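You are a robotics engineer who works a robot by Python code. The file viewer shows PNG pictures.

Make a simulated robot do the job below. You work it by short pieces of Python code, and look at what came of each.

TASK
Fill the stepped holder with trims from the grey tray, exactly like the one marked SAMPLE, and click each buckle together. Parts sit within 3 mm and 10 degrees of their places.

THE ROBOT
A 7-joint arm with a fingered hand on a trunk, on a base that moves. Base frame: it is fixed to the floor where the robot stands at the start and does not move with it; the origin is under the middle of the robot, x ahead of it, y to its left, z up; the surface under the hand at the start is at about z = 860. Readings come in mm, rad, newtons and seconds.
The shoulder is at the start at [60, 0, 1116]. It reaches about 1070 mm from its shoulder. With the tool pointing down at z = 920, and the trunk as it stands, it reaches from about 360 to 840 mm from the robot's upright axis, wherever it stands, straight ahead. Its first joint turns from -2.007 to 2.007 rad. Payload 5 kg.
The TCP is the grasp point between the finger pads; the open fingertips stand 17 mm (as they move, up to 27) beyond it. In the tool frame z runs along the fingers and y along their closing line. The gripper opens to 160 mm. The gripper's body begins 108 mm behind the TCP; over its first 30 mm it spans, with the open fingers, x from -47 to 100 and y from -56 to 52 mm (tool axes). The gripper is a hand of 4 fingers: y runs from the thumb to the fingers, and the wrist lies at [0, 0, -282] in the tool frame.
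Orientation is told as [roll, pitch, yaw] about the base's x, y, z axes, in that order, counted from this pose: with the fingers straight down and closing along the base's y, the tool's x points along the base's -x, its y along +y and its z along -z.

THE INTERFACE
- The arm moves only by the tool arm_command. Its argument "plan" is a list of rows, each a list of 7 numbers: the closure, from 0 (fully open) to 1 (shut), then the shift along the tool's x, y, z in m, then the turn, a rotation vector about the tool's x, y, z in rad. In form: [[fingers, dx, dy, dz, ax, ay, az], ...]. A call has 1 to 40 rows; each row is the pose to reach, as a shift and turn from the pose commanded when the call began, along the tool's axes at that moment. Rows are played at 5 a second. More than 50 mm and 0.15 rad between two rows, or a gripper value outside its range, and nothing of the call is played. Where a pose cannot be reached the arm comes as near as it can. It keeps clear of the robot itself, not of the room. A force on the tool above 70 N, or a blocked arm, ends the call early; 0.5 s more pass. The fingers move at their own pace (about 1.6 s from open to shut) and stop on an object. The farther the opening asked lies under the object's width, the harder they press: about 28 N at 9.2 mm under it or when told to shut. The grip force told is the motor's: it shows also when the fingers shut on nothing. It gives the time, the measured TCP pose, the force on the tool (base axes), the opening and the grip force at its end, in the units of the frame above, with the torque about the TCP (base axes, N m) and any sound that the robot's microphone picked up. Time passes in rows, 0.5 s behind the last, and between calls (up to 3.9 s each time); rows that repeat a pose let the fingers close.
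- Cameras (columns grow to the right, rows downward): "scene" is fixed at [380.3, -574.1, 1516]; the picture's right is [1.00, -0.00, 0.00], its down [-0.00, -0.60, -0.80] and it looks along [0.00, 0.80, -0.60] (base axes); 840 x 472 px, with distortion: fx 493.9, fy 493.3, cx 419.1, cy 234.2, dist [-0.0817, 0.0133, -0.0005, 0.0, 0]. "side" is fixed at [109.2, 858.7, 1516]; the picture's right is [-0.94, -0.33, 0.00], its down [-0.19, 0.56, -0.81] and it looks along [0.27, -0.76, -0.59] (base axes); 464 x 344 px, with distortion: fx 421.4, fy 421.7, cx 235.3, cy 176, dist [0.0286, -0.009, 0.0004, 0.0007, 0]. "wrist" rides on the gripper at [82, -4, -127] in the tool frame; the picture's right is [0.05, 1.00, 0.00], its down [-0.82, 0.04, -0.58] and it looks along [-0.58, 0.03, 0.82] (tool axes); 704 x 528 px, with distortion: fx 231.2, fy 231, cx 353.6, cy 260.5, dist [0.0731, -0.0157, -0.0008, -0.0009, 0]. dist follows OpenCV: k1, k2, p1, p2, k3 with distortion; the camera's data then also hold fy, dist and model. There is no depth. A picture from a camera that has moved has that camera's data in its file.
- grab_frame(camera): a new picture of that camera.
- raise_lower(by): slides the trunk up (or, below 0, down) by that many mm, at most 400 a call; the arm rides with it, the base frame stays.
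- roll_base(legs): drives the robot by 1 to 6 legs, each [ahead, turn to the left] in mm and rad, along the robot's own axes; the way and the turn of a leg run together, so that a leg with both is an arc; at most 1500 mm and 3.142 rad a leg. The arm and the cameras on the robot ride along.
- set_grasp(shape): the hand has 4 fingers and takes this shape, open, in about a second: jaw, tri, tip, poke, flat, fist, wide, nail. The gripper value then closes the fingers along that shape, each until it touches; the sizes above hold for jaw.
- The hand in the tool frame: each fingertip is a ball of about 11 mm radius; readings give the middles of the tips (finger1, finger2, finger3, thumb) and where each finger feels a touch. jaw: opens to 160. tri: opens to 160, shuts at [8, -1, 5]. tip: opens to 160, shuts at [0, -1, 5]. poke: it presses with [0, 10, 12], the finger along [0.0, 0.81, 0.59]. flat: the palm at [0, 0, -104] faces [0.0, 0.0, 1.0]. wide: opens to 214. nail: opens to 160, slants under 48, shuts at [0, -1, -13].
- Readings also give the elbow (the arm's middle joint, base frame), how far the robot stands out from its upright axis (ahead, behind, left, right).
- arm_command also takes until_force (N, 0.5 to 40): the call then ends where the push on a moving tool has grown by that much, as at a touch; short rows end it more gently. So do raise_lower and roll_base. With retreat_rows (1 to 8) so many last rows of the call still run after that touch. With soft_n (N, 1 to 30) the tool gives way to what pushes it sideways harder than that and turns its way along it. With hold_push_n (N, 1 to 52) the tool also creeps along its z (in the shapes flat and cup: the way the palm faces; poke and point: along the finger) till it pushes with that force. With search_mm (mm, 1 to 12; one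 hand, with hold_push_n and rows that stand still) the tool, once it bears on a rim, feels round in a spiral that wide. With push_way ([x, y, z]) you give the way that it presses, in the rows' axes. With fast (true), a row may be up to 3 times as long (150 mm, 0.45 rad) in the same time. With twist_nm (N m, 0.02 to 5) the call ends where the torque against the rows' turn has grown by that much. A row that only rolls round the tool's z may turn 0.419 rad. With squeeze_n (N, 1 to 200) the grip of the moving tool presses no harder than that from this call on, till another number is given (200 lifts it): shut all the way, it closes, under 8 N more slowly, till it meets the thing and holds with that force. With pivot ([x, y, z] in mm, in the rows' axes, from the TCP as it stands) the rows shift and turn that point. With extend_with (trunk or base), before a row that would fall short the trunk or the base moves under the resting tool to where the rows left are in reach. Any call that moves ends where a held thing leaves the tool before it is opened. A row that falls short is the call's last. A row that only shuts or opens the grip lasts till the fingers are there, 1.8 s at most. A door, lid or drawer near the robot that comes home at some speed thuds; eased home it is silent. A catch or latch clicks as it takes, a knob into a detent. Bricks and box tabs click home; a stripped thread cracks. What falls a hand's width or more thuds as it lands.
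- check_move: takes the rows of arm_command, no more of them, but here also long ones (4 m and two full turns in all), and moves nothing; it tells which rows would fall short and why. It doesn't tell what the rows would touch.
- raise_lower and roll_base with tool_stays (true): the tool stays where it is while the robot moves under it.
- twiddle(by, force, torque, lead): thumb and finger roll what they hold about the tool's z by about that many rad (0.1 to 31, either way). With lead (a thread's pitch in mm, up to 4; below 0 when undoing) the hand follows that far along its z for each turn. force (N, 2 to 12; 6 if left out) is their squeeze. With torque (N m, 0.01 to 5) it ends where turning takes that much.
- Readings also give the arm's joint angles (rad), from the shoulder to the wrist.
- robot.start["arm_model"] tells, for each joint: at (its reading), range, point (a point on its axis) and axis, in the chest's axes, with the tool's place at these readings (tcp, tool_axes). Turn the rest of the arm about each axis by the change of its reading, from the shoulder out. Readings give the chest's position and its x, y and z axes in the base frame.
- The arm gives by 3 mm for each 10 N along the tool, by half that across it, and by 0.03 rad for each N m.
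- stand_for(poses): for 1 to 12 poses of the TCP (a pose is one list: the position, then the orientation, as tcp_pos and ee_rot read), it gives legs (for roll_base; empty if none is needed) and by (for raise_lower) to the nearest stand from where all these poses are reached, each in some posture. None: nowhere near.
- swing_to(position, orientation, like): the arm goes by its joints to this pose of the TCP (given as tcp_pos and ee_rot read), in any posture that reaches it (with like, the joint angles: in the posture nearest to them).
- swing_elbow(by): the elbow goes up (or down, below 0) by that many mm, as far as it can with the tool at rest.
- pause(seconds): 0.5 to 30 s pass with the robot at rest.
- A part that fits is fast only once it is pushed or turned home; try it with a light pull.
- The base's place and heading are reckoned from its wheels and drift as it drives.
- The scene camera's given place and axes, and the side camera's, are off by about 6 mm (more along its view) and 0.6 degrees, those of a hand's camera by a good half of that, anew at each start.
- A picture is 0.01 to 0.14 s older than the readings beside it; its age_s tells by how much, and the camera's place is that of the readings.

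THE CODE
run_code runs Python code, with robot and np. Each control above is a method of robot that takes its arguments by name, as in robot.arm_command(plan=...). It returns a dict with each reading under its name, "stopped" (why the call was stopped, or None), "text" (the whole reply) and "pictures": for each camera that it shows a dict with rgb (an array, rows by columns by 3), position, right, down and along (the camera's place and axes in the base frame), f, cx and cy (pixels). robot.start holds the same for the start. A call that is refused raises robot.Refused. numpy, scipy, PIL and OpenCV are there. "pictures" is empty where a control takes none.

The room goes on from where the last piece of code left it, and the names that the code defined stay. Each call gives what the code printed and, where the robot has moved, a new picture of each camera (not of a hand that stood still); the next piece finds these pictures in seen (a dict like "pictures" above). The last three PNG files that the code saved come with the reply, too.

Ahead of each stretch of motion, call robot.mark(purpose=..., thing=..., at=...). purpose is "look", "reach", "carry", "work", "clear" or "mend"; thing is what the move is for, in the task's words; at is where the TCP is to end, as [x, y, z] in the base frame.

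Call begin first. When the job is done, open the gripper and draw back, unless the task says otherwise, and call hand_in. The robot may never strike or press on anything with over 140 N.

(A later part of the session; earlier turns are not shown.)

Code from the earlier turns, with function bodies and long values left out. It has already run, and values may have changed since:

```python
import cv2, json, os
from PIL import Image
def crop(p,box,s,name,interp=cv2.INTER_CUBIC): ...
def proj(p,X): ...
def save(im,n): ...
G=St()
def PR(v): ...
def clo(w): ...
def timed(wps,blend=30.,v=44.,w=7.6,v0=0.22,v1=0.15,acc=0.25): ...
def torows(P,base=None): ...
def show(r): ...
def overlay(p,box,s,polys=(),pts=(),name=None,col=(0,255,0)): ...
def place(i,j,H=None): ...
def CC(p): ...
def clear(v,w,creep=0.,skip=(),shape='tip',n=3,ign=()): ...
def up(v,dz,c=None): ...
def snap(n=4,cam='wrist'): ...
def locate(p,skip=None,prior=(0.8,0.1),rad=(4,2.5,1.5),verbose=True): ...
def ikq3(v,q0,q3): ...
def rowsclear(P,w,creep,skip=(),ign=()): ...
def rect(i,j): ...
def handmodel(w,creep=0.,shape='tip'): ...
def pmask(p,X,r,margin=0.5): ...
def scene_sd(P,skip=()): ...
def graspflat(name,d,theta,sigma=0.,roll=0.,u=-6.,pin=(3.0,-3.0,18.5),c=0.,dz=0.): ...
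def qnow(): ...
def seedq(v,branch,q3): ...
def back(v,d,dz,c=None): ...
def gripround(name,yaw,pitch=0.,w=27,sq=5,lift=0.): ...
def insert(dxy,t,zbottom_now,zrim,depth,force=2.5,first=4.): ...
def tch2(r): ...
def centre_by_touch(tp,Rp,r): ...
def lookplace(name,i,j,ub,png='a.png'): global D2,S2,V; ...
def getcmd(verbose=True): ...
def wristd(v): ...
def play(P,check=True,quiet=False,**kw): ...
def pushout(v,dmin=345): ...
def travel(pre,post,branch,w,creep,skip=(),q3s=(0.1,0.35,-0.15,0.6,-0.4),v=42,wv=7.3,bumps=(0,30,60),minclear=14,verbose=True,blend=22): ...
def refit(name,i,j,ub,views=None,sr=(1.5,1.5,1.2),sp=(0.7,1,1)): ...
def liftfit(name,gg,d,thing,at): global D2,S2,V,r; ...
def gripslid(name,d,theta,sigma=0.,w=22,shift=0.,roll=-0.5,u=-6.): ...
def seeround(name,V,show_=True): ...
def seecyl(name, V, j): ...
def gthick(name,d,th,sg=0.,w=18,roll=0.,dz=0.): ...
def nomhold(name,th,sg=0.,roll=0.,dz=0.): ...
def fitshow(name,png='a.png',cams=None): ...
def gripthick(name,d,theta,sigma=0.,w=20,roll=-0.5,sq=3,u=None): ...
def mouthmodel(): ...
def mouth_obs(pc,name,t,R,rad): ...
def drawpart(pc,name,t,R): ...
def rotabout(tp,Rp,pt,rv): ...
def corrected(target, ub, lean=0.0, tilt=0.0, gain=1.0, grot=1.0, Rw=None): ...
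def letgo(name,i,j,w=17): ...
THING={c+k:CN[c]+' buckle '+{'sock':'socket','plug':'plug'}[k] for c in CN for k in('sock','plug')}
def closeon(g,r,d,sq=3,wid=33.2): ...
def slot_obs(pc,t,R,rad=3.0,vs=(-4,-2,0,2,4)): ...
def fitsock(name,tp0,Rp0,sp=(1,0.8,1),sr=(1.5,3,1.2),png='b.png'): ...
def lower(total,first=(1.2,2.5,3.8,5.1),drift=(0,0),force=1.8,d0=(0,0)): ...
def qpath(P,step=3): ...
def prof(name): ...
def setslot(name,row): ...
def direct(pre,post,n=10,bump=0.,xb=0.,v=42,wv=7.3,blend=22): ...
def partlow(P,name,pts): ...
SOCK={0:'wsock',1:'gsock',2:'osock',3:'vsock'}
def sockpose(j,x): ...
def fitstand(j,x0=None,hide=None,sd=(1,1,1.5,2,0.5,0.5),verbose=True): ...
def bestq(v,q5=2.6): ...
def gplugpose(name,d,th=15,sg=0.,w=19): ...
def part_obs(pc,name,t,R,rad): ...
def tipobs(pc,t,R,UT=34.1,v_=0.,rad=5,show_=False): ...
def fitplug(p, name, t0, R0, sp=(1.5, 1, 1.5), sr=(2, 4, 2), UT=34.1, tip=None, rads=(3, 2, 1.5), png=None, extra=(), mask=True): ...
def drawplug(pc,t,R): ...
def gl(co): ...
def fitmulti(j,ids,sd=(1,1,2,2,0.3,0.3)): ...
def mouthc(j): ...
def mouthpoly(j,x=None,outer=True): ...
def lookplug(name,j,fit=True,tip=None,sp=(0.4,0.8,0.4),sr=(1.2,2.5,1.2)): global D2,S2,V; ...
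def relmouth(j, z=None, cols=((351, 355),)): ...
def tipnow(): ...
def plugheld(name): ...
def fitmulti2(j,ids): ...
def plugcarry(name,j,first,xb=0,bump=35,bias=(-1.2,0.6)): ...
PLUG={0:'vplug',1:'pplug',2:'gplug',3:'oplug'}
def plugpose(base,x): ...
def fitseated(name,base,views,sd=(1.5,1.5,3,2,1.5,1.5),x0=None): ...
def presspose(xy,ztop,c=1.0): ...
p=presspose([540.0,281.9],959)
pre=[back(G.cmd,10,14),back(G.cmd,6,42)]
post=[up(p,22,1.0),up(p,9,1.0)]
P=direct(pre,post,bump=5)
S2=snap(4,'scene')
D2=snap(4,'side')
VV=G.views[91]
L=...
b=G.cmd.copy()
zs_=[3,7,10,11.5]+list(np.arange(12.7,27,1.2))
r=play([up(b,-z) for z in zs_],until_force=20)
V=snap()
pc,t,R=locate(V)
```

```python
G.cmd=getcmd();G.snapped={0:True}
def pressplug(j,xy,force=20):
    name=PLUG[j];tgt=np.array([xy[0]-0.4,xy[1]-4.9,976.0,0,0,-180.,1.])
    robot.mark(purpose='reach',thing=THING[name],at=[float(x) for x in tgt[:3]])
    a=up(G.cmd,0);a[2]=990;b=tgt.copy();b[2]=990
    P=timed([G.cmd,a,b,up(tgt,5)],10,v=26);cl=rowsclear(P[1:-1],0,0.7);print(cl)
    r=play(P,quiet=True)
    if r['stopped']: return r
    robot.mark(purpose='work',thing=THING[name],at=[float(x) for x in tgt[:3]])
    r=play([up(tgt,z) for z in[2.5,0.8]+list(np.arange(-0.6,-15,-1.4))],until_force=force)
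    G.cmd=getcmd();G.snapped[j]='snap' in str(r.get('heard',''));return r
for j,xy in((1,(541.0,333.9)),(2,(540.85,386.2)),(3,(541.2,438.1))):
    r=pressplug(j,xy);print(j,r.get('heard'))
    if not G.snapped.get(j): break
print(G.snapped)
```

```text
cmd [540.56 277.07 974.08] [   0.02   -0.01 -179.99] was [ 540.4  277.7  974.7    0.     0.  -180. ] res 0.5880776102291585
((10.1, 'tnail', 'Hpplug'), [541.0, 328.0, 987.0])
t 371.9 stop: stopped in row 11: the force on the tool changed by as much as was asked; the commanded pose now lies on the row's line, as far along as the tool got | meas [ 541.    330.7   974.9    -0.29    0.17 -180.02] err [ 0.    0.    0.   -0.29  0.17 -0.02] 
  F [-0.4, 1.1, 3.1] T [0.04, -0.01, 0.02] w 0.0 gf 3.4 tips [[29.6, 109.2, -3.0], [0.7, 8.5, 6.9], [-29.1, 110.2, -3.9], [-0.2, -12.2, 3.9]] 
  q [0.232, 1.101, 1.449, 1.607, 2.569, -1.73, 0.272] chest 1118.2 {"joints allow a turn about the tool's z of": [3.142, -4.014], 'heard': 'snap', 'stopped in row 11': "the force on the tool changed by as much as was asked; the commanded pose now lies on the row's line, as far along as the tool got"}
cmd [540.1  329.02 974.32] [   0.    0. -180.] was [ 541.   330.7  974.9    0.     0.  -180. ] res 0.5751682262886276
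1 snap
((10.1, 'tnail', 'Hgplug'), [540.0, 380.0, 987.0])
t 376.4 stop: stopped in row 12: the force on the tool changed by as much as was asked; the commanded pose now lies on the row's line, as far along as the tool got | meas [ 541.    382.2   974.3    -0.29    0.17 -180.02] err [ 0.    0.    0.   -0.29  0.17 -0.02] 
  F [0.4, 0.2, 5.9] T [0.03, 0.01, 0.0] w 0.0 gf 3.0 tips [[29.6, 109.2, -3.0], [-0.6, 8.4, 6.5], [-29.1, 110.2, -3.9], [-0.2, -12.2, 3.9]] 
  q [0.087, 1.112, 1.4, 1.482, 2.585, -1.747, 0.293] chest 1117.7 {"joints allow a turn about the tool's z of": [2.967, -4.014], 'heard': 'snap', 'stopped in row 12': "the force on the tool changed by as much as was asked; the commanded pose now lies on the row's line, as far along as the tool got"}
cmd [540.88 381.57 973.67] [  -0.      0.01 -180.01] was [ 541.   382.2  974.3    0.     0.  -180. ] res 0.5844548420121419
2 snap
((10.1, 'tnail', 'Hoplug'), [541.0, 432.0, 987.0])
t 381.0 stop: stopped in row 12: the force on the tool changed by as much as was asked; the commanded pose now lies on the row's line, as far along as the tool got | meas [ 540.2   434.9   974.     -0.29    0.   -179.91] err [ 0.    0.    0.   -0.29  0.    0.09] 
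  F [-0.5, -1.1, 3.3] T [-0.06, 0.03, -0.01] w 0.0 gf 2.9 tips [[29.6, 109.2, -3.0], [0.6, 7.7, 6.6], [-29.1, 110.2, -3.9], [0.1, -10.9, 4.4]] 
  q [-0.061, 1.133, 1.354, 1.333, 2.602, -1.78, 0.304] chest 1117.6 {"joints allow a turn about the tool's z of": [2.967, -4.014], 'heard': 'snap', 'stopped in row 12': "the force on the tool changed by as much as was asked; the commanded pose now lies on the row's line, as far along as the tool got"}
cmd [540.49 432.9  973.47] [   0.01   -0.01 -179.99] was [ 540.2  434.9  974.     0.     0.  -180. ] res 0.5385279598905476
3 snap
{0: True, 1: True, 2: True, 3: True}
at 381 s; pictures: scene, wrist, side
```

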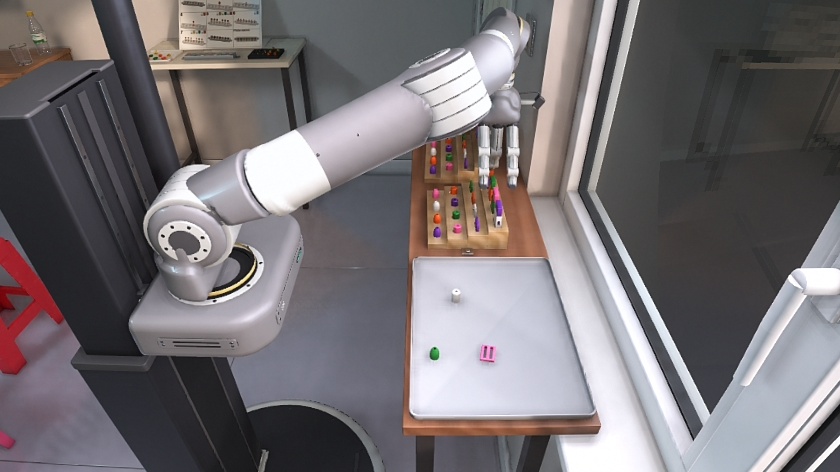

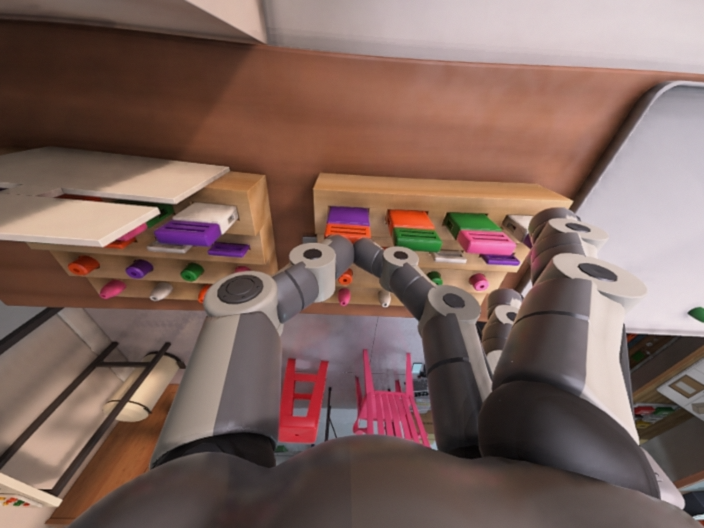

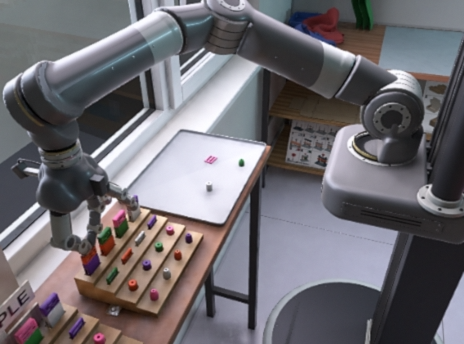

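```python
def pullpose(j,w=22):
    best=None
    for ro in(-4,4):
        v=np.array([541.0,{0:282.1,1:333.9,2:386.0,3:438.0}[j],953,ro,0,-270.,clo(w)]);t_,R_=PR(v);a,b=R_@[0,15.6,6.4],R_@[0,-17,4.1]
        if best is None or abs(a[2]-b[2])<best[0]: best=(abs(a[2]-b[2]),v,(a+b)/2)
    _,v,m=best;v[0]-=m[0]-0.65;v[2]=947.3-m[2];return v
pp=pullpose(3);print(pp)
for j in range(4): print(j,clear(pullpose(j),22,0.1,n=3),clear(pullpose(j),9,0.7,skip=('H'+PLUG[j],),n=2))
a=up(G.cmd,10);b=up(pp,32);b[6]=clo(22)
mid=(a+b)/2;mid[2]=b[2]+2
P=timed([G.cmd,a,mid,b,pp],8,v=30,w=8);print(len(P),robot.check_move(plan=torows(P))['text']);o=qpath(P)
print([ (clear(v,160*(1-v[6]),0.3,n=1)[0]) for v in P])
```

```text
[ 541.32  438.    952.59    4.      0.   -270.      0.86]
0 [(4.8, 'finger', 'Hvplug'), (7.5, 'finger', 'Hwsock'), (23.8, 'tnail', 'step3')] [(2.1, 'finger', 'Hwsock'), (23.8, 'tnail', 'step3')]
1 [(4.9, 'finger', 'Hpplug'), (7.6, 'finger', 'Hgsock'), (23.8, 'tnail', 'step3')] [(2.2, 'finger', 'Hgsock'), (23.8, 'tnail', 'step3')]
2 [(5.1, 'finger', 'Hgplug'), (7.8, 'finger', 'Hosock'), (23.7, 'tnail', 'step3')] [(2.3, 'finger', 'Hosock'), (23.8, 'tnail', 'step3')]
3 [(5.2, 'finger', 'Hoplug'), (7.8, 'thumb', 'Hvsock'), (23.7, 'tnail', 'step3')] [(2.4, 'finger', 'Hvsock'), (23.8, 'tnail', 'step3')]
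16 every row is in reach
fingertips at the last pose, as now bent (base frame): [[432.0, 408.0, 964.0], [533.0, 438.0, 946.0], [432.0, 468.0, 964.0], [552.0, 438.0, 948.0]]
q end [-0.16  1.02  1.07  1.27  2.81 -1.62  1.66] elbow [ 391.   88. 1303.] min margin [1.78 1.29 1.21 1.2  0.   1.07 1.33] max step 0.14 err 0.0002 elbow zmin 1280.0 xmax 409.0
[(6.7, 'tnail', 'Hoplug'), (7.3, 'tnail', 'Hoplug'), (7.7, 'tnail', 'Hoplug'), (8.1, 'tnail', 'Hoplug'), (8.5, 'tnail', 'Hoplug'), (9.0, 'tnail', 'Hoplug'), (10.1, 'tnail', 'Hoplug'), (11.3, 'tnail', 'Hoplug'), (12.3, 'fnail', 'Hoplug'), (13.6, 'fnail', 'Hoplug'), (15.0, 'fnail', 'Hoplug'), (15.7, 'thumb', 'Hoplug'), (16.0, 'thumb', 'Hoplug'), (7.8, 'thumb', 'Hoplug'), (5.2, 'finger', 'Hoplug'), (5.2, 'finger', 'Hoplug')]
at 381 s; pictures: scene, wrist, side
```

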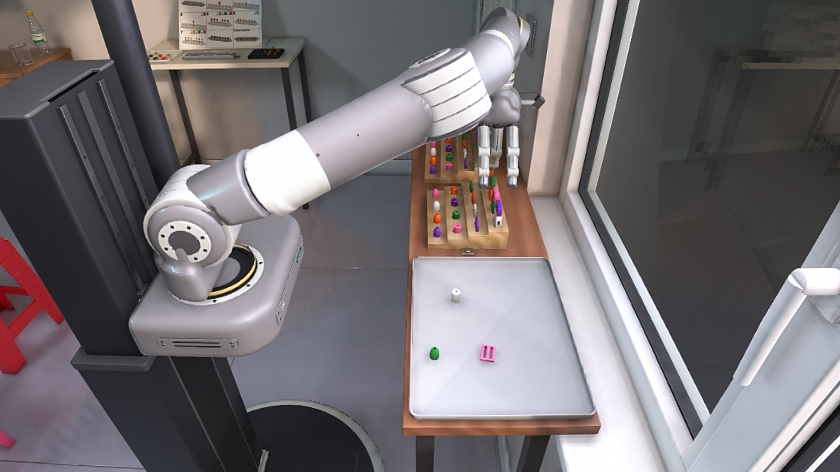

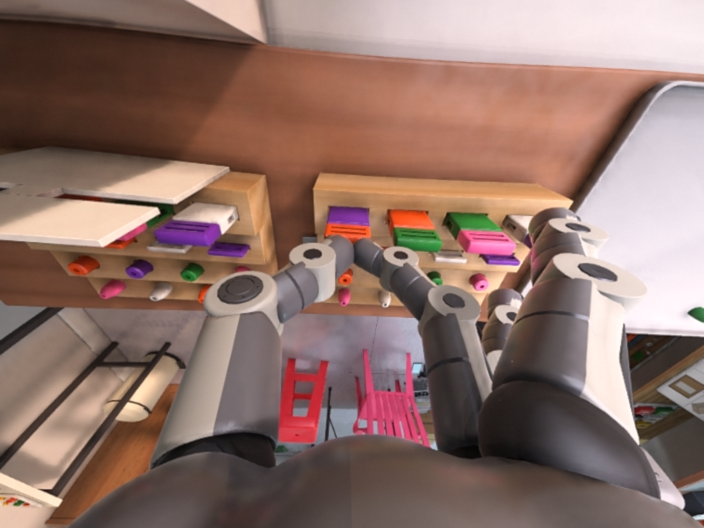

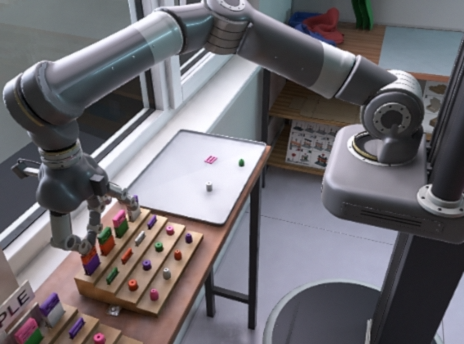

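```python
def pullpose(j,w=22):
    v=np.array([541.0,{0:282.1,1:333.9,2:386.0,3:438.0}[j],953,4,-10,-270.,clo(w)]);t_,R_=PR(v);m=(R_@[0,15.6,6.4]+R_@[0,-17,4.1])/2
    v[0]-=m[0]-0.65+0.4;v[1]-=m[1];v[2]=947.8-m[2];return v
pp=pullpose(3);a=up(G.cmd,10);b=up(pp,33);mid=(a+b)/2;mid[2]=b[2]+2
P=timed([G.cmd,a,mid,b,pp],8,v=30,w=8);o=qpath(P);cl=[clear(v,160*(1-v[6]),0.3,n=1)[0] for v in P];print(min(cl))
def seam(j):
    global V,S2,D2
    V=snap();D2=snap(4,'side');S2=snap(4,'scene');pc=CC(V);c=place(3,j)+[0,0,28]
    uv=proj(pc,c);u2=proj(CC(D2),c)
    return np.hstack([cv2.resize(overlay(V,(uv[0]-35,uv[1]-35,uv[0]+35,uv[1]+35),6),(420,420)),cv2.resize(overlay(D2,(u2[0]-21,u2[1]-21,u2[0]+21,u2[1]+21),10),(420,420))])
def pulltest(j):
    robot.mark(purpose='work',thing=THING[PLUG[j]],at=[float(x) for x in up(G.cmd,5)[:3]])
    b=G.cmd.copy();r=play([up(b,0,1)],squeeze_n=3)
    if tch2(r) is None: print('no grip');return None
    i0=seam(j);r=play([up(b,z,1) for z in(1.5,3.5,5.5)]);i1=seam(j);save(np.vstack([i0,i1]),'a.png');return b
if o[:,7].max()<0.01 and min(cl)[0]>3:
    robot.mark(purpose='reach',thing='orange buckle plug',at=[float(x) for x in pp[:3]])
    r=play(P);b0=pulltest(3)
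```

```text
q end [-0.03  0.96  1.07  1.42  2.81 -1.34  1.49] elbow [ 387.   46. 1324.] min margin [1.85 1.25 1.21 1.14 0.   1.07 1.5 ] max step 0.11 err 0.0002 elbow zmin 1279.0 xmax 409.0
(5.4, 'thumb', 'Hoplug')
t 384.7 stop: None | meas [ 540.7   436.9   952.5     4.07  -10.26 -269.99] err [-0.22 -0.18 -0.51  0.07 -0.26  0.01] 
  F [0.8, -0.1, 0.1] T [0.02, 0.0, -0.01] w 21.6 gf 0.0 tips [[30.3, 125.0, -14.7], [-0.4, 22.2, 5.4], [-29.9, 123.9, -14.0], [-0.6, -23.2, 3.8]] 
  q [0.042, 1.121, 1.309, 1.421, 2.62, -1.492, 1.674] chest 1117.6 {"joints allow a turn about the tool's z of": [1.571, -5.585]}
t 386.0 stop: None | meas [ 540.6   436.9   952.8     4.07  -10.26 -269.87] err [-0.32 -0.18 -0.21  0.07 -0.26  0.13] 
  F [1.0, -0.3, 0.3] T [0.04, -0.02, 0.02] w 4.8 gf 2.4 tips [[29.8, 116.4, -8.6], [0.3, 13.9, 6.7], [-30.0, 115.7, -8.2], [0.3, -15.9, 3.3]] 
  q [0.042, 1.121, 1.309, 1.421, 2.62, -1.492, 1.674] chest 1117.6 {'mean force': [-0.21, 0.15, 0.17], 'touch': [None, [0.2, 5.7, 6.3], None, [0.6, -5.1, 5.4]], "joints allow a turn about the tool's z of": [1.571, -5.585]}
t 386.9 stop: None | meas [ 540.9   437.8   959.1     3.95  -10.26 -269.87] err [-0.02  0.72  0.59 -0.05 -0.26  0.13] 
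  F [0.3, -0.8, -0.7] T [0.02, 0.01, -0.02] w 4.3 gf 2.8 tips [[30.6, 111.0, -3.6], [0.3, 13.9, 6.7], [-30.1, 110.4, -3.8], [-0.4, -15.6, 5.3]] 
  q [0.04, 1.114, 1.311, 1.415, 2.63, -1.501, 1.674] chest 1117.6 {'touch': [None, [-0.3, 4.4, 6.0], None, [0.6, -4.5, 5.7]], "joints allow a turn about the tool's z of": [1.396, -5.585]}
at 387 s; pictures: scene, wrist, side, a.png
```

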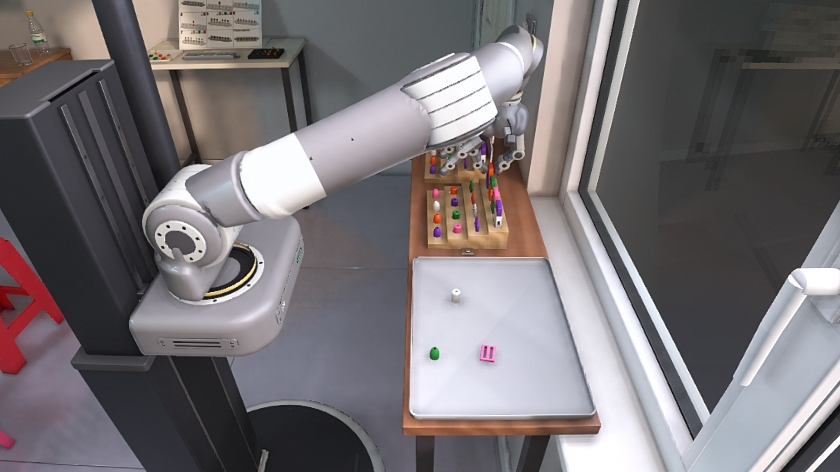

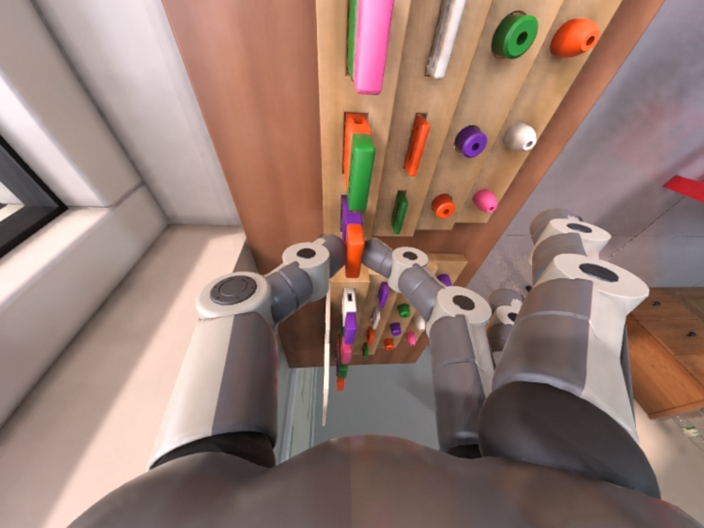

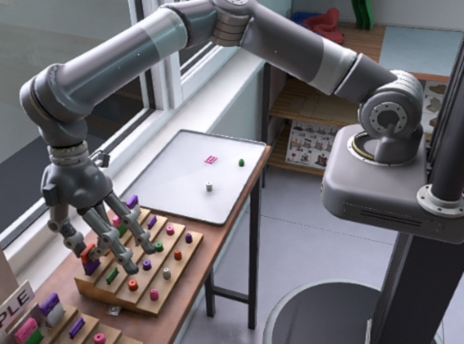

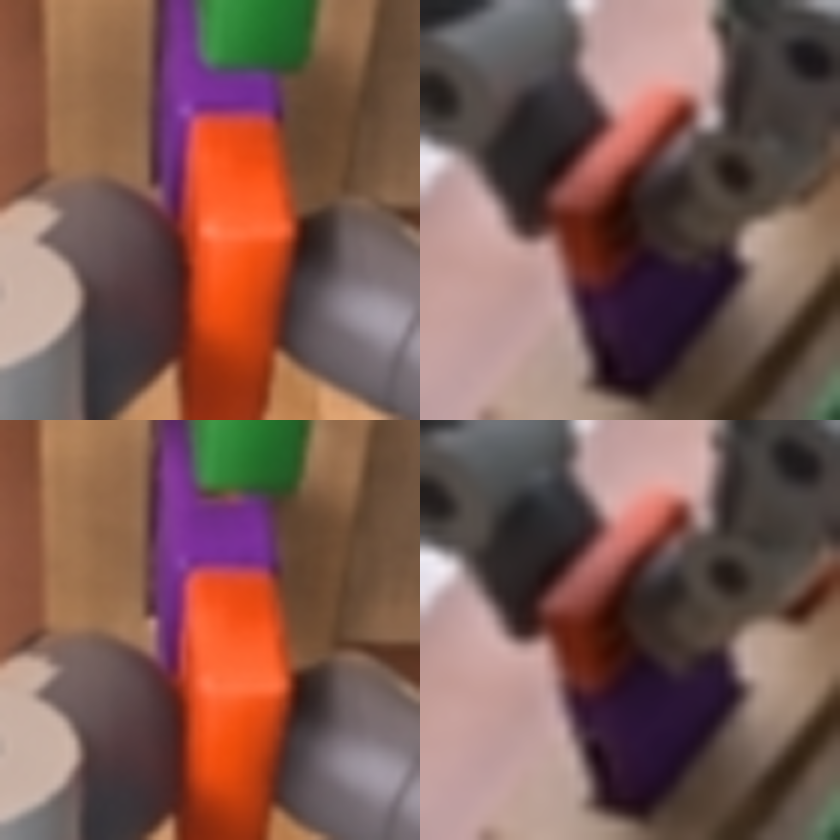

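```python
def setback(b):
    return play([up(b,3.2,1),up(b,1.2,1),up(b,0,1),up(b,0,clo(22))],quiet=True)
strips=[]
for j in(2,1,0):
    r=setback(b0)
    if r['stopped']: break
    pp=pullpose(j);robot.mark(purpose='reach',thing=THING[PLUG[j]],at=[float(x) for x in pp[:3]])
    r=play(timed([G.cmd,pp],v=24),quiet=True)
    if r['stopped'] or any(x is not None for x in (r.get('touch') or [])): show(r);break
    b0=pulltest(j)
    if b0 is None: break
    strips.append(np.array(Image.open('a.png')))
save(cv2.resize(np.hstack(strips),None,fx=0.7,fy=0.7,interpolation=cv2.INTER_AREA),'a.png')
```

```text
t 391.4 stop: None | meas [ 540.5   385.7   952.7     4.07  -10.26 -269.87] err [-0.42  0.62 -0.31  0.07 -0.26  0.13] 
  F [0.0, -0.2, 0.4] T [0.04, 0.0, 0.0] w 8.2 gf 2.8 tips [[30.1, 120.4, -10.7], [-0.2, 14.5, 5.9], [-30.2, 121.2, -11.5], [0.0, -16.1, 4.2]] 
  q [0.182, 1.101, 1.346, 1.546, 2.606, -1.466, 1.648] chest 1117.6 {'mean force': [-0.16, -0.09, 0.05], 'touch': [None, [0.2, 4.9, 5.2], None, [-0.1, -5.1, 4.3]], "joints allow a turn about the tool's z of": [1.571, -5.585]}
t 392.4 stop: None | meas [ 541.2   385.1   956.8     3.95  -10.26 -269.87] err [ 0.28  0.02 -1.71 -0.05 -0.26  0.13] 
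  F [0.6, -0.3, 0.5] T [-0.01, -0.04, -0.03] w 7.9 gf 3.3 tips [[29.7, 111.3, -3.5], [-0.2, 14.5, 5.9], [-30.0, 111.3, -4.5], [0.0, -16.1, 4.2]] 
  q [0.183, 1.093, 1.351, 1.545, 2.616, -1.473, 1.648] chest 1117.6 {'touch': [None, [0.2, 5.8, 4.9], None, [0.2, -5.3, 4.3]], "joints allow a turn about the tool's z of": [1.571, -5.585]}
t 397.1 stop: None | meas [ 541.    334.6   951.7     4.07  -10.26 -269.87] err [ 0.08  1.62 -1.31  0.07 -0.26  0.13] 
  F [0.2, 0.6, 0.4] T [-0.03, 0.02, 0.01] w 6.7 gf 3.3 tips [[30.1, 116.3, -7.3], [-0.9, 14.5, 6.2], [-30.2, 118.5, -9.4], [-0.2, -16.6, 4.8]] 
  q [0.318, 1.086, 1.379, 1.653, 2.599, -1.445, 1.607] chest 1118.2 {'mean force': [-0.27, -0.12, 0.09], 'touch': [None, [-0.3, 5.3, 5.7], None, [0.1, -5.2, 5.5]], "joints allow a turn about the tool's z of": [1.571, -5.585]}
t 398.1 stop: None | meas [ 541.3   333.3   957.1     4.07  -10.26 -269.99] err [ 0.38  0.32 -1.41  0.07 -0.26  0.01] 
  F [-0.6, 0.4, 0.2] T [-0.02, 0.01, 0.03] w 5.8 gf 3.3 tips [[30.4, 117.6, -8.2], [0.2, 14.0, 6.7], [-29.3, 110.8, -3.4], [-0.2, -16.6, 4.8]] 
  q [0.319, 1.077, 1.382, 1.649, 2.613, -1.454, 1.606] chest 1118.2 {'touch': [None, [0.2, 5.2, 6.1], None, [-0.4, -4.3, 5.1]], "joints allow a turn about the tool's z of": [1.571, -5.585]}
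t 402.9 stop: None | meas [ 541.7   282.1   952.3     4.13  -10.14 -269.93] err [ 0.78  0.92 -0.71  0.13 -0.14  0.07] 
  F [0.0, 0.1, 0.4] T [-0.03, 0.04, -0.01] w 6.2 gf 2.8 tips [[30.4, 118.9, -8.8], [-0.9, 15.1, 5.7], [-30.6, 116.8, -8.3], [0.1, -16.1, 3.7]] 
  q [0.454, 1.077, 1.415, 1.738, 2.597, -1.445, 1.562] chest 1117.8 {'mean force': [0.01, 0.16, -0.01], 'touch': [None, [-0.1, 6.6, 6.0], None, [-0.2, -4.6, 5.0]], "joints allow a turn about the tool's z of": [1.745, -5.585]}
t 403.8 stop: None | meas [ 542.1   281.2   957.9     4.07  -10.14 -269.93] err [ 1.18  0.02 -0.61  0.07 -0.14  0.07] 
  F [-0.4, -0.3, -0.8] T [0.04, 0.01, -0.02] w 5.5 gf 3.5 tips [[30.3, 116.6, -7.7], [-0.9, 15.1, 5.7], [-30.2, 113.2, -5.0], [0.1, -16.1, 3.7]] 
  q [0.456, 1.068, 1.421, 1.735, 2.611, -1.452, 1.56] chest 1117.8 {'touch': [None, [0.3, 6.4, 5.8], None, [0.4, -3.7, 4.8]], "joints allow a turn about the tool's z of": [1.745, -5.585]}
at 404 s; pictures: scene, wrist, side, a.png
```

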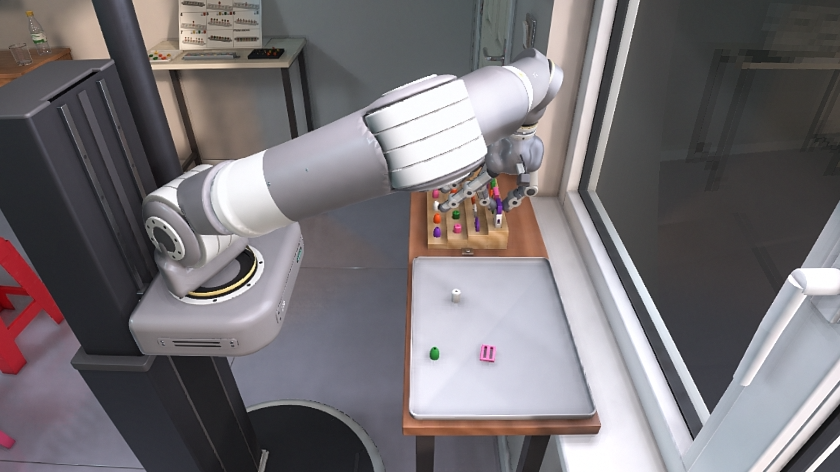

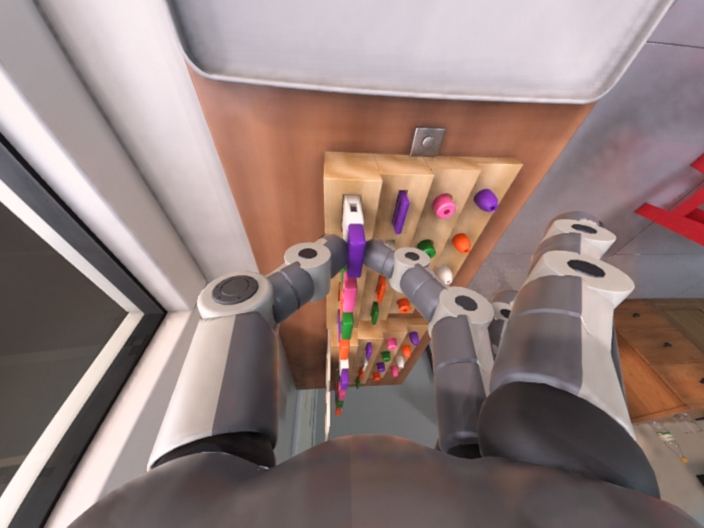

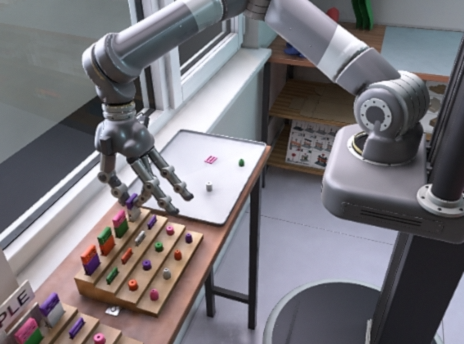

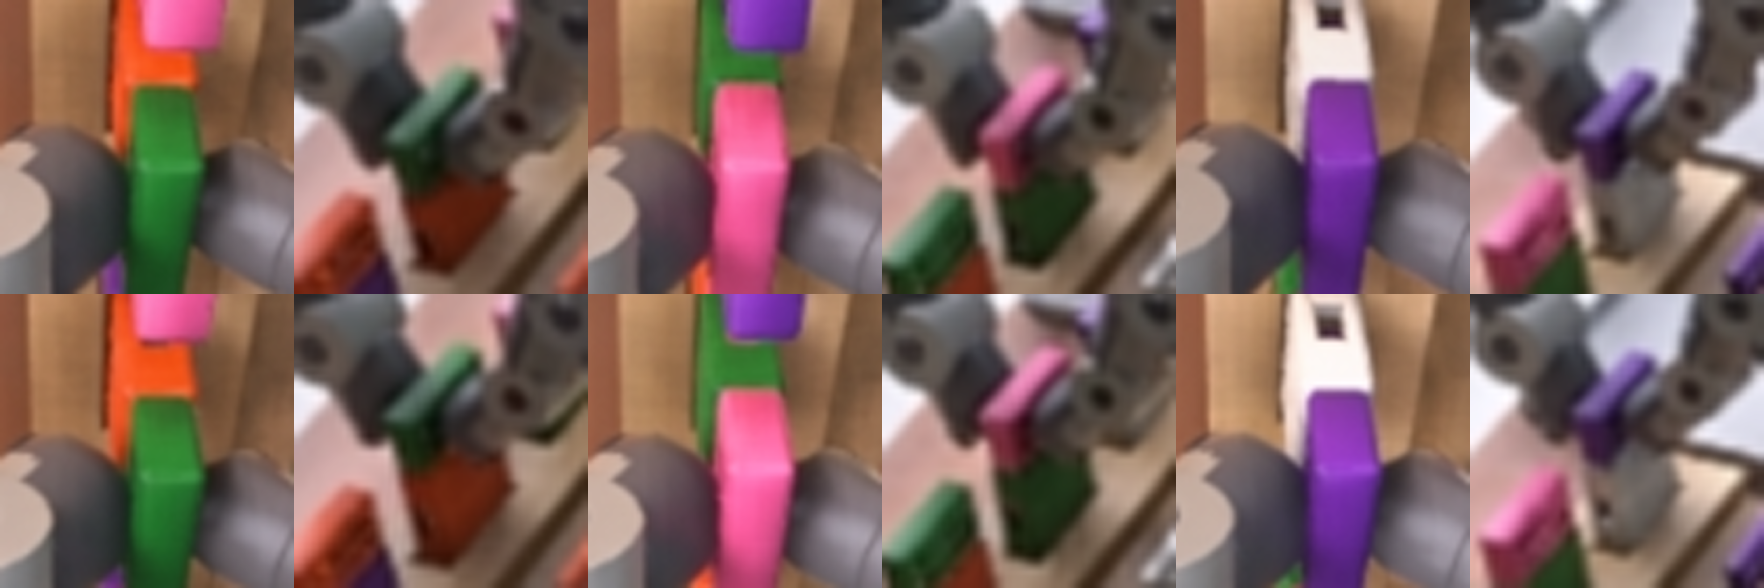

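```python
robot.mark(purpose='clear',thing='white and purple buckle',at=[float(x) for x in b0[:3]])
r=setback(b0)
print(r['text'][:900])
print(G.cmd)
g=G.cmd.copy()
pre=[up(g,20),up(g,42)]
post=[np.array([500,150,1040,4,-10,-270,0.0])]
P=timed([G.cmd]+pre+[np.array([530,235,1015,4,-10,-270,clo(30)])]+post,22,v=42,w=7.3)
print(P.round(2))
o=qpath(P)
print(robot.check_move(plan=torows(P))['text'])
```

```text
time_s: 405.9
tcp_pos: [541.9, 282.0, 951.9]
ee_rot: [0.072, -0.177, 1.572]
wrist_force: [0.2, -0.3, 0.1]
ft_torque: [0.01, -0.04, -0.01]
width: 19.9
grip_force: 0.0
shape: tip
fingertips: [[28.9, 123.9, -13.9], [-0.2, 21.7, 6.9], [-29.8, 122.0, -11.9], [-0.1, -24.1, 4.5]]
joint angles: [0.457, 1.073, 1.414, 1.742, 2.601, -1.442, 1.559]
elbow: [385.4, -119.2, 1296.1]
joints allow a turn about the tool's z of: [1.745, -5.585]
trunk travel left (down, up): [-726.0, 264.0]
robot x, y, heading: [1.0, -1.4, 0.0]
stands out: [624.0, 302.0, 345.0, 345.0]
chest position: [-0.0, 0.8, 1117.8]
chest axes: [[1.0, 0.0, -0.0001], [0.0, 1.0, -0.0001], [0.0001, 0.0001, 1.0]]
[ 540.92  281.18  953.01    4.    -10.   -270.      0.86]
[[ 540.92  281.18  966.64    4.    -10.   -270.      0.86]
 [ 540.59  279.81  989.64    4.    -10.   -270.      0.86]
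 [ 534.35  253.41 1007.02    4.    -10.   -270.      0.83]
 [ 524.92  220.73 1019.14    4.    -10.   -270.      0.67]
 [ 515.49  193.89 1027.09    4.    -10.   -270.      0.42]
 [ 508.17  173.16 1033.19    4.    -10.   -270.      0.22]
 [ 503.01  158.53 1037.49    4.    -10.   -270.      0.08]
 [ 500.    150.   1040.      4.    -10.   -270.      0.  ]]
q end [ 0.89  0.95  1.66  1.93  2.81 -1.58  1.46] elbow [ 288. -217. 1346.] min margin [1.07 1.27 0.9  0.64 0.05 1.28 1.44] max step 0.1 err 0.0 elbow zmin 1305.0 xmax 382.0
every row is in reach
fingertips at the last pose, as now bent (base frame): [[377.0, 117.0, 1057.0], [478.0, 151.0, 1034.0], [379.0, 176.0, 1065.0], [524.0, 151.0, 1033.0]]
at 406 s; pictures: scene, wrist, side
```

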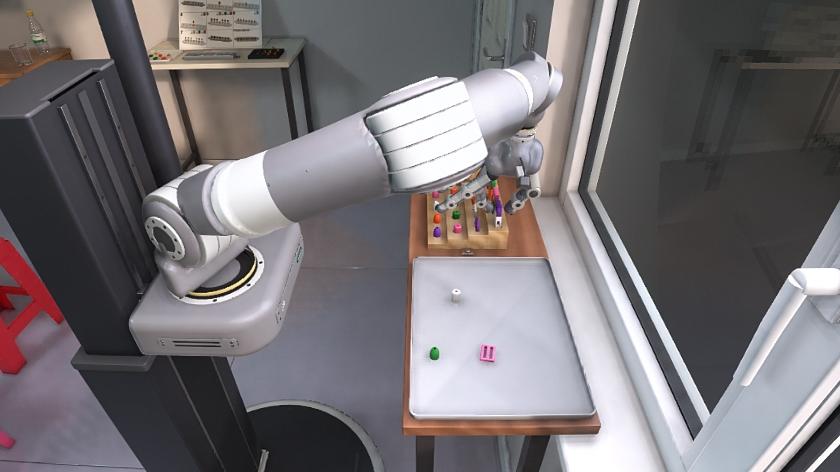

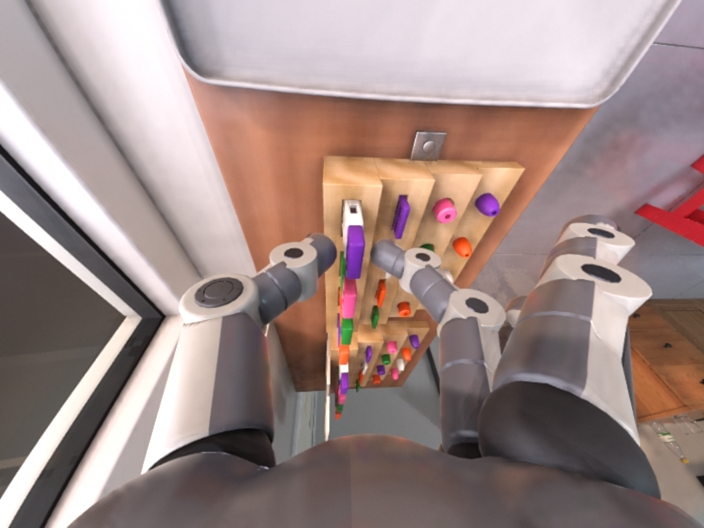

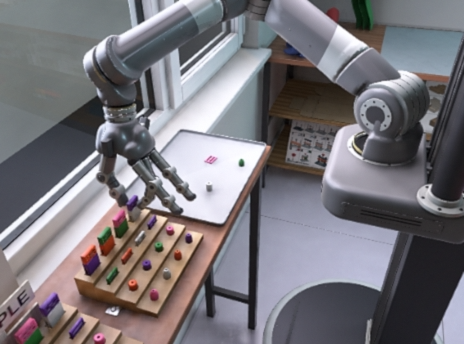

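```python
for e in ([500,140,1040,4,-10,-270,0],[500,140,1040,4,-18,-270,0],[500,140,1040,-4,-10,-270,0],[500,140,1040,12,-10,-270,0],[500,140,1040,4,-2,-270,0]):
    e=np.array(e,float)
    mid=np.array([530,235,1015,4,-10,-270,clo(30)]);mid[3:6]=0.7*mid[3:6]+0.3*e[3:6]
    P=timed([G.cmd]+pre+[mid,e],22,v=42,w=7.3)
    print(e);o=qpath(P)
```

```text
[ 500.  140. 1040.    4.  -10. -270.    0.]
q end [ 0.91  0.96  1.67  1.93  2.81 -1.59  1.45] elbow [ 283. -224. 1345.] min margin [1.04 1.27 0.9  0.63 0.05 1.27 1.44] max step 0.11 err 0.0 elbow zmin 1305.0 xmax 381.0
[ 500.  140. 1040.    4.  -18. -270.    0.]
q end [ 0.99  1.05  1.72  1.96  2.79 -1.52  1.38] elbow [ 275. -257. 1315.] min margin [0.96 1.32 0.85 0.6  0.07 1.34 1.44] max step 0.13 err 0.0 elbow zmin 1305.0 xmax 381.0
[ 500.  140. 1040.   -4.  -10. -270.    0.]
q end [ 0.99  0.93  1.74  2.05  2.66 -1.46  1.48] elbow [ 260. -235. 1354.] min margin [0.96 1.25 0.83 0.52 0.17 1.36 1.44] max step 0.13 err 0.0 elbow zmin 1305.0 xmax 381.0
[ 500.  140. 1040.   12.  -10. -270.    0.]
q end [ 0.8   1.21  1.77  1.82  2.86 -1.97  1.71] elbow [ 338. -232. 1261.] min margin [1.15 1.31 0.8  0.75 0.   0.89 1.29] max step 0.12 err 0.0204 elbow zmin 1261.0 xmax 381.0
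[ 500.  140. 1040.    4.   -2. -270.    0.]
q end [ 0.82  0.87  1.6   1.9   2.83 -1.67  1.51] elbow [ 290. -188. 1369.] min margin [1.13 1.18 0.96 0.67 0.03 1.2  1.44] max step 0.09 err 0.0 elbow zmin 1305.0 xmax 381.0
at 406 s; pictures: none, as the robot has not moved
```

```python
e=np.array([500,140,1040,-4,-10,-270,0],float)
mid=np.array([530,235,1015,4,-10,-270,clo(30)]);mid[3:6]=0.7*mid[3:6]+0.3*e[3:6]
g=G.cmd.copy()
P=timed([G.cmd]+[up(g,20),up(g,42)]+[mid,e],22,v=42,w=7.3)
P=np.vstack([P,P[-1]])
robot.mark(purpose='clear',thing='stepped holder',at=[500,140,1040])
r=play(P,quiet=True)
print(r['text'][:900])
```

```text
time_s: 408.2
tcp_pos: [499.5, 139.9, 1038.8]
ee_rot: [-0.068, -0.17, 1.569]
wrist_force: [0.0, 0.7, 0.1]
ft_torque: [-0.01, -0.01, 0.01]
width: 140.5
grip_force: 0.0
shape: tip
fingertips: [[29.7, 124.8, -15.2], [0.1, 86.7, 6.9], [-29.8, 124.8, -14.8], [-0.4, -85.6, 5.5]]
joint angles: [0.988, 0.932, 1.737, 2.046, 2.658, -1.461, 1.484]
elbow: [262.9, -232.7, 1350.4]
joints allow a turn about the tool's z of: [1.745, -5.411]
trunk travel left (down, up): [-726.0, 264.0]
robot x, y, heading: [1.0, -1.4, 0.0]
stands out: [602.0, 302.0, 345.0, 345.0]
chest position: [0.7, 0.3, 1117.0]
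chest axes: [[1.0, 0.0, -0.0001], [0.0, 1.0, 0.0001], [0.0001, -0.0001, 1.0]]
at 408 s; pictures: scene, wrist, side
```

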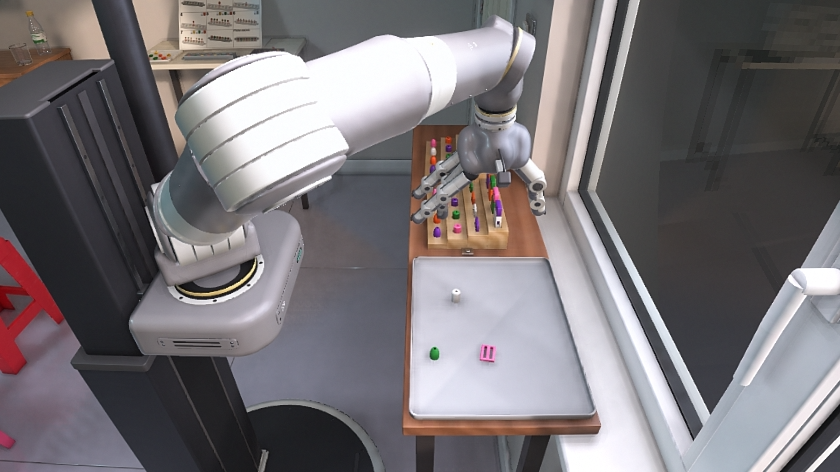

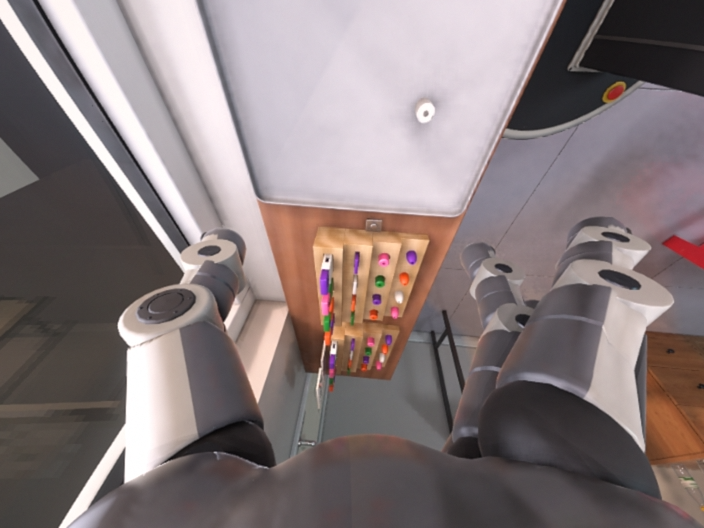

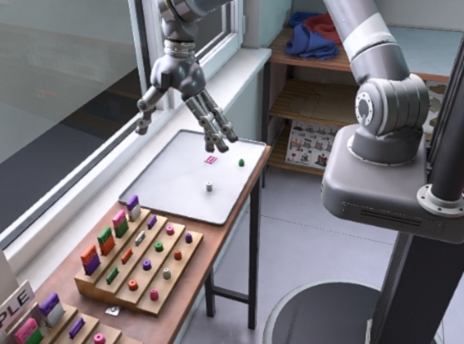

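```python
D2=snap(8,'side');W2=snap(8,'wrist');S2=snap(8,'scene')
crop(D2,(0,185,215,344),6,'a.png')
crop(W2,(300,215,440,405),6,'b.png')
crop(S2,(410,125,530,260),8,'c.png')
```

```text
at 408 s; pictures: a.png, b.png, c.png
```

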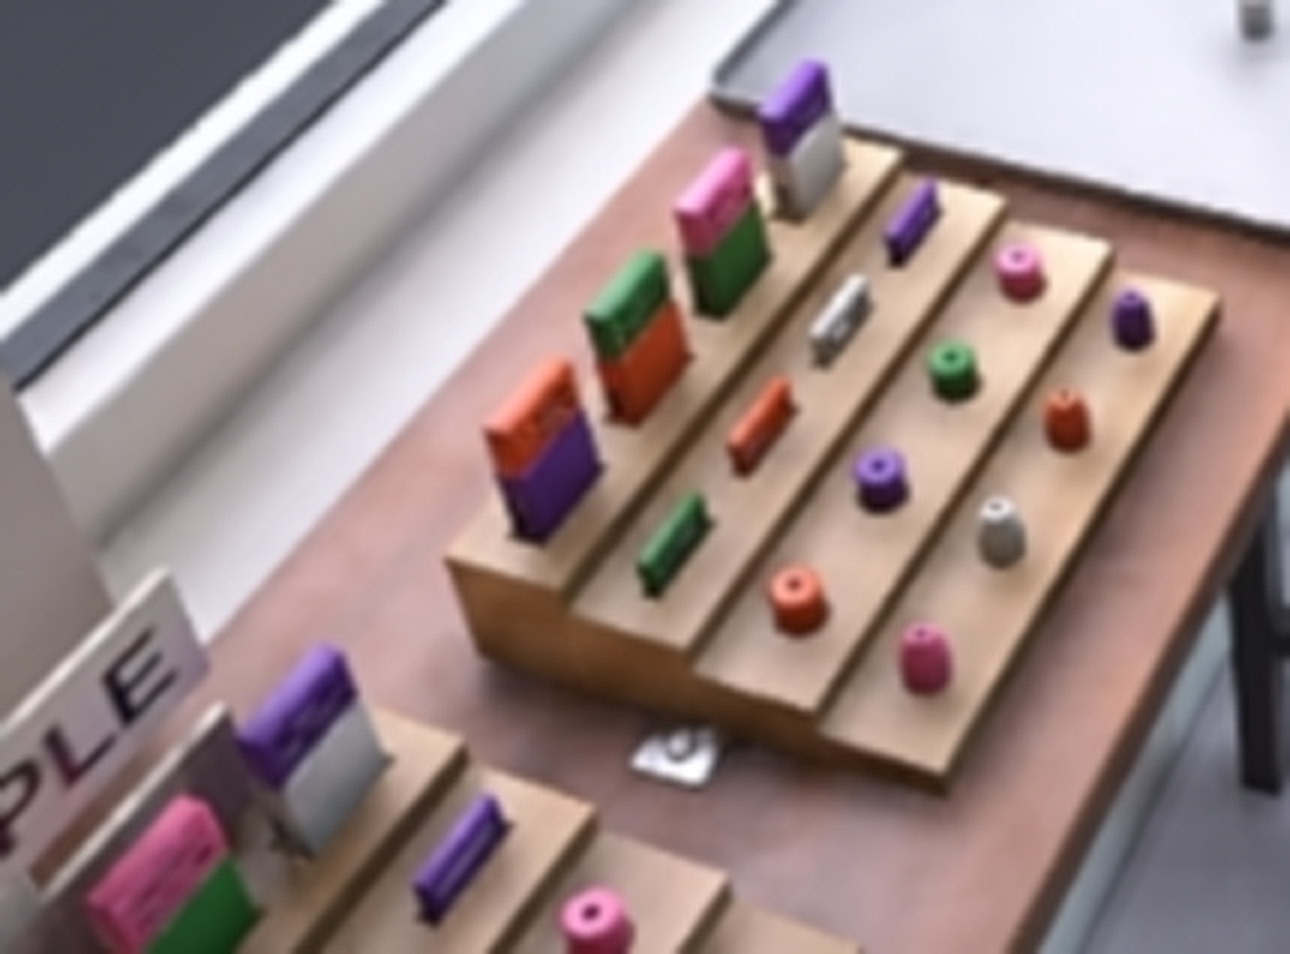

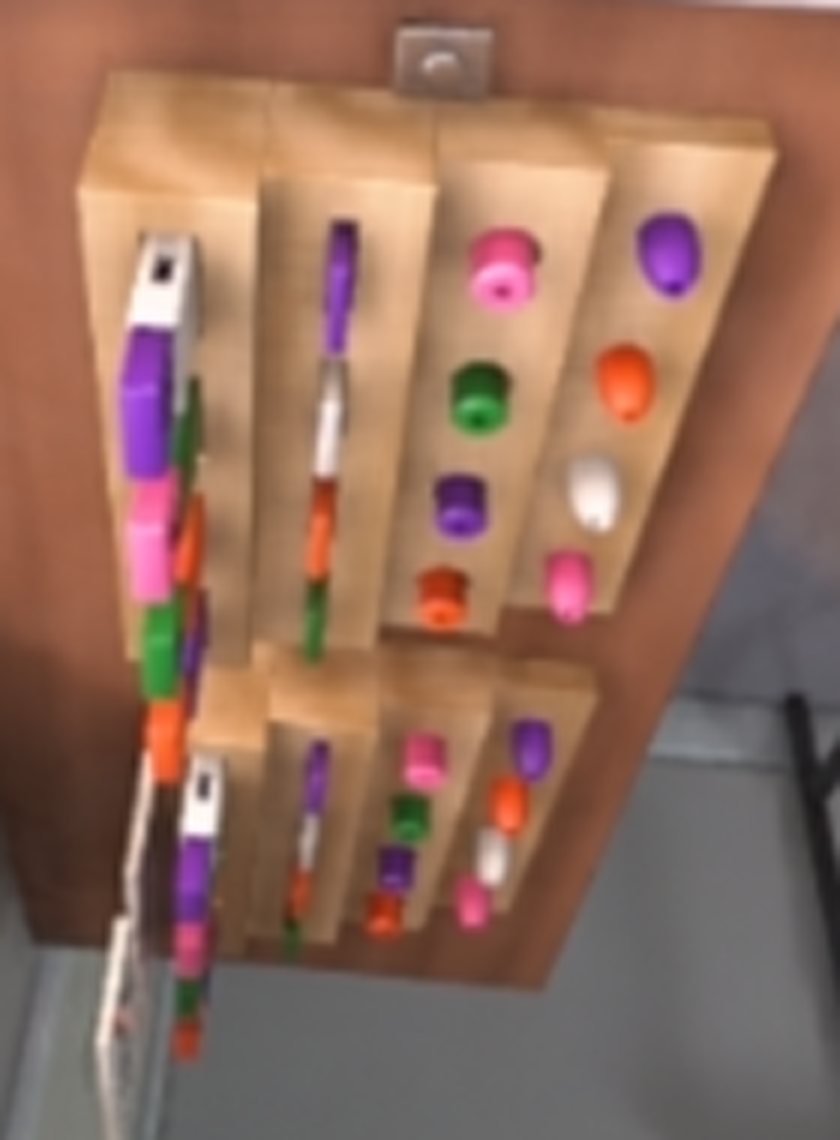

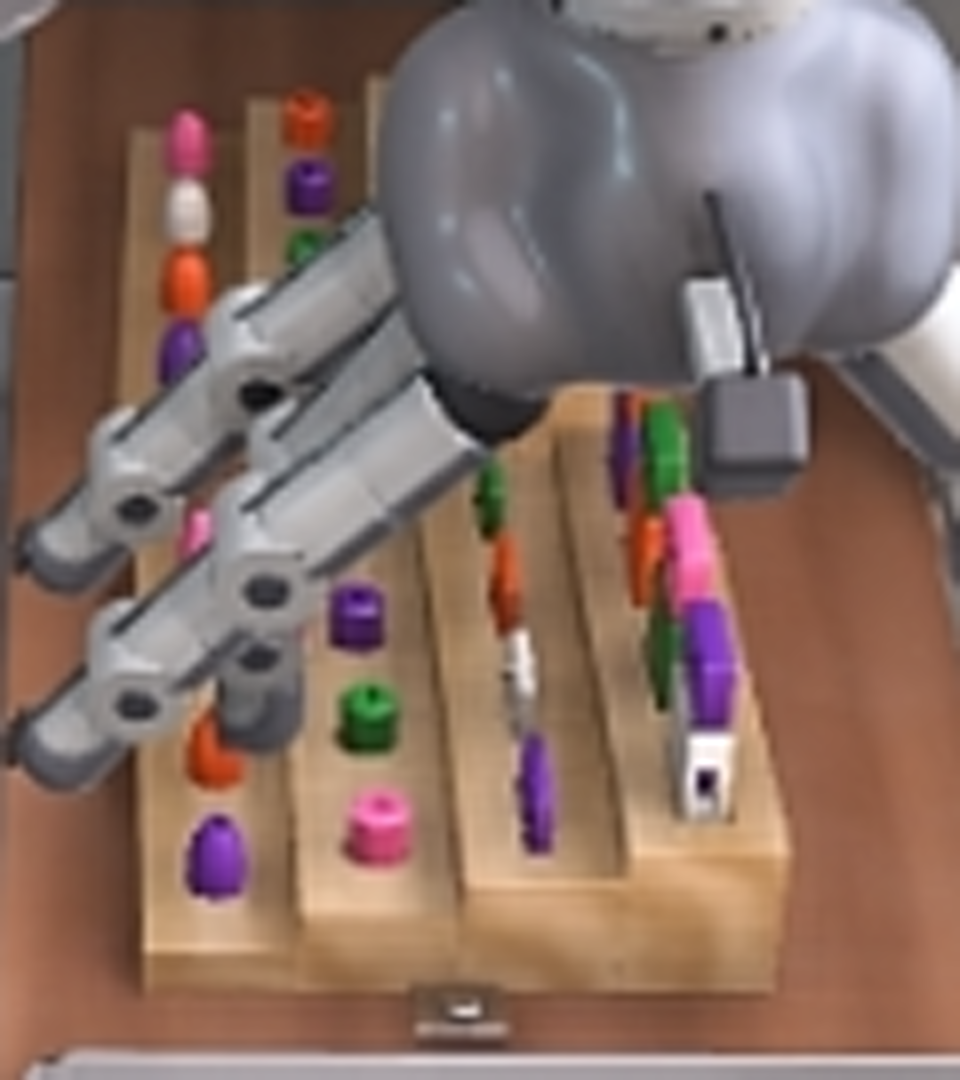

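```python
for j in range(4):
    try:
        x=fitseated(PLUG[j],place(3,j),[D2,W2,S2])
    except Exception as ex:
        print(j,'err',repr(ex))
        try: x=fitseated(PLUG[j],place(3,j),[W2])
        except Exception as ex2: print(repr(ex2))
print([place(3,j) for j in range(4)])
```

```text
vplug [-0.04 -0.16  0.02 -2.02  0.73 -0.4 ] sd [0.26 0.48 0.49] n [30, 22, 21] top [540.81 281.67 956.07]
pplug [ 0.56 -0.49  1.59 -0.15 -0.13  0.83] sd [0.26 0.5  0.48] n [28, 20, 1] top [541.76 333.39 957.64]
gplug [-0.38  0.62 -0.68 -1.91  1.12 -0.17] sd [0.25 0.53 0.81] n [11, 20, 0] top [540.76 386.19 955.37]
oplug [-1.68  1.62 -8.46 -1.47  0.23 -0.42] sd [0.88 0.97 1.26] n [16, 4, 0] top [539.54 439.26 947.59]
[array([540.93, 281.95, 908.05]), array([541.05, 333.86, 908.05]), array([541.17, 385.77, 908.05]), array([541.3 , 437.68, 908.05])]
at 408 s; pictures: none, as the robot has not moved
```

```python
from PIL import Image, ImageDraw
def ov(p,box,s,fn):
    pc=CC(p)
    im=Image.fromarray(np.clip(p['rgb'],0,255).astype(np.uint8)).crop(box).resize(((box[2]-box[0])*s,(box[3]-box[1])*s),Image.BICUBIC)
    d=ImageDraw.Draw(im)
    for j in range(4):
        t,R=plugpose(place(3,j),np.zeros(6))
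        top=t+R@[-10.5,0,0]
        for dz,col in((0,(0,255,255)),(-8.4,(255,255,0))):
            if dz and j<3: continue
            X=np.array([top+[a,b,dz] for a,b in((-4,-16),(4,-16),(4,16),(-4,16),(-4,-16))])
            uv=(proj(pc,X)+0.5-np.array(box[:2]))*s
            d.line([tuple(u) for u in uv],fill=col,width=1)
    im.save(fn)
ov(D2,(70,185,155,285),10,'a.png')
ov(W2,(305,250,355,355),10,'b.png')
```

```text
at 408 s; pictures: a.png, b.png
```

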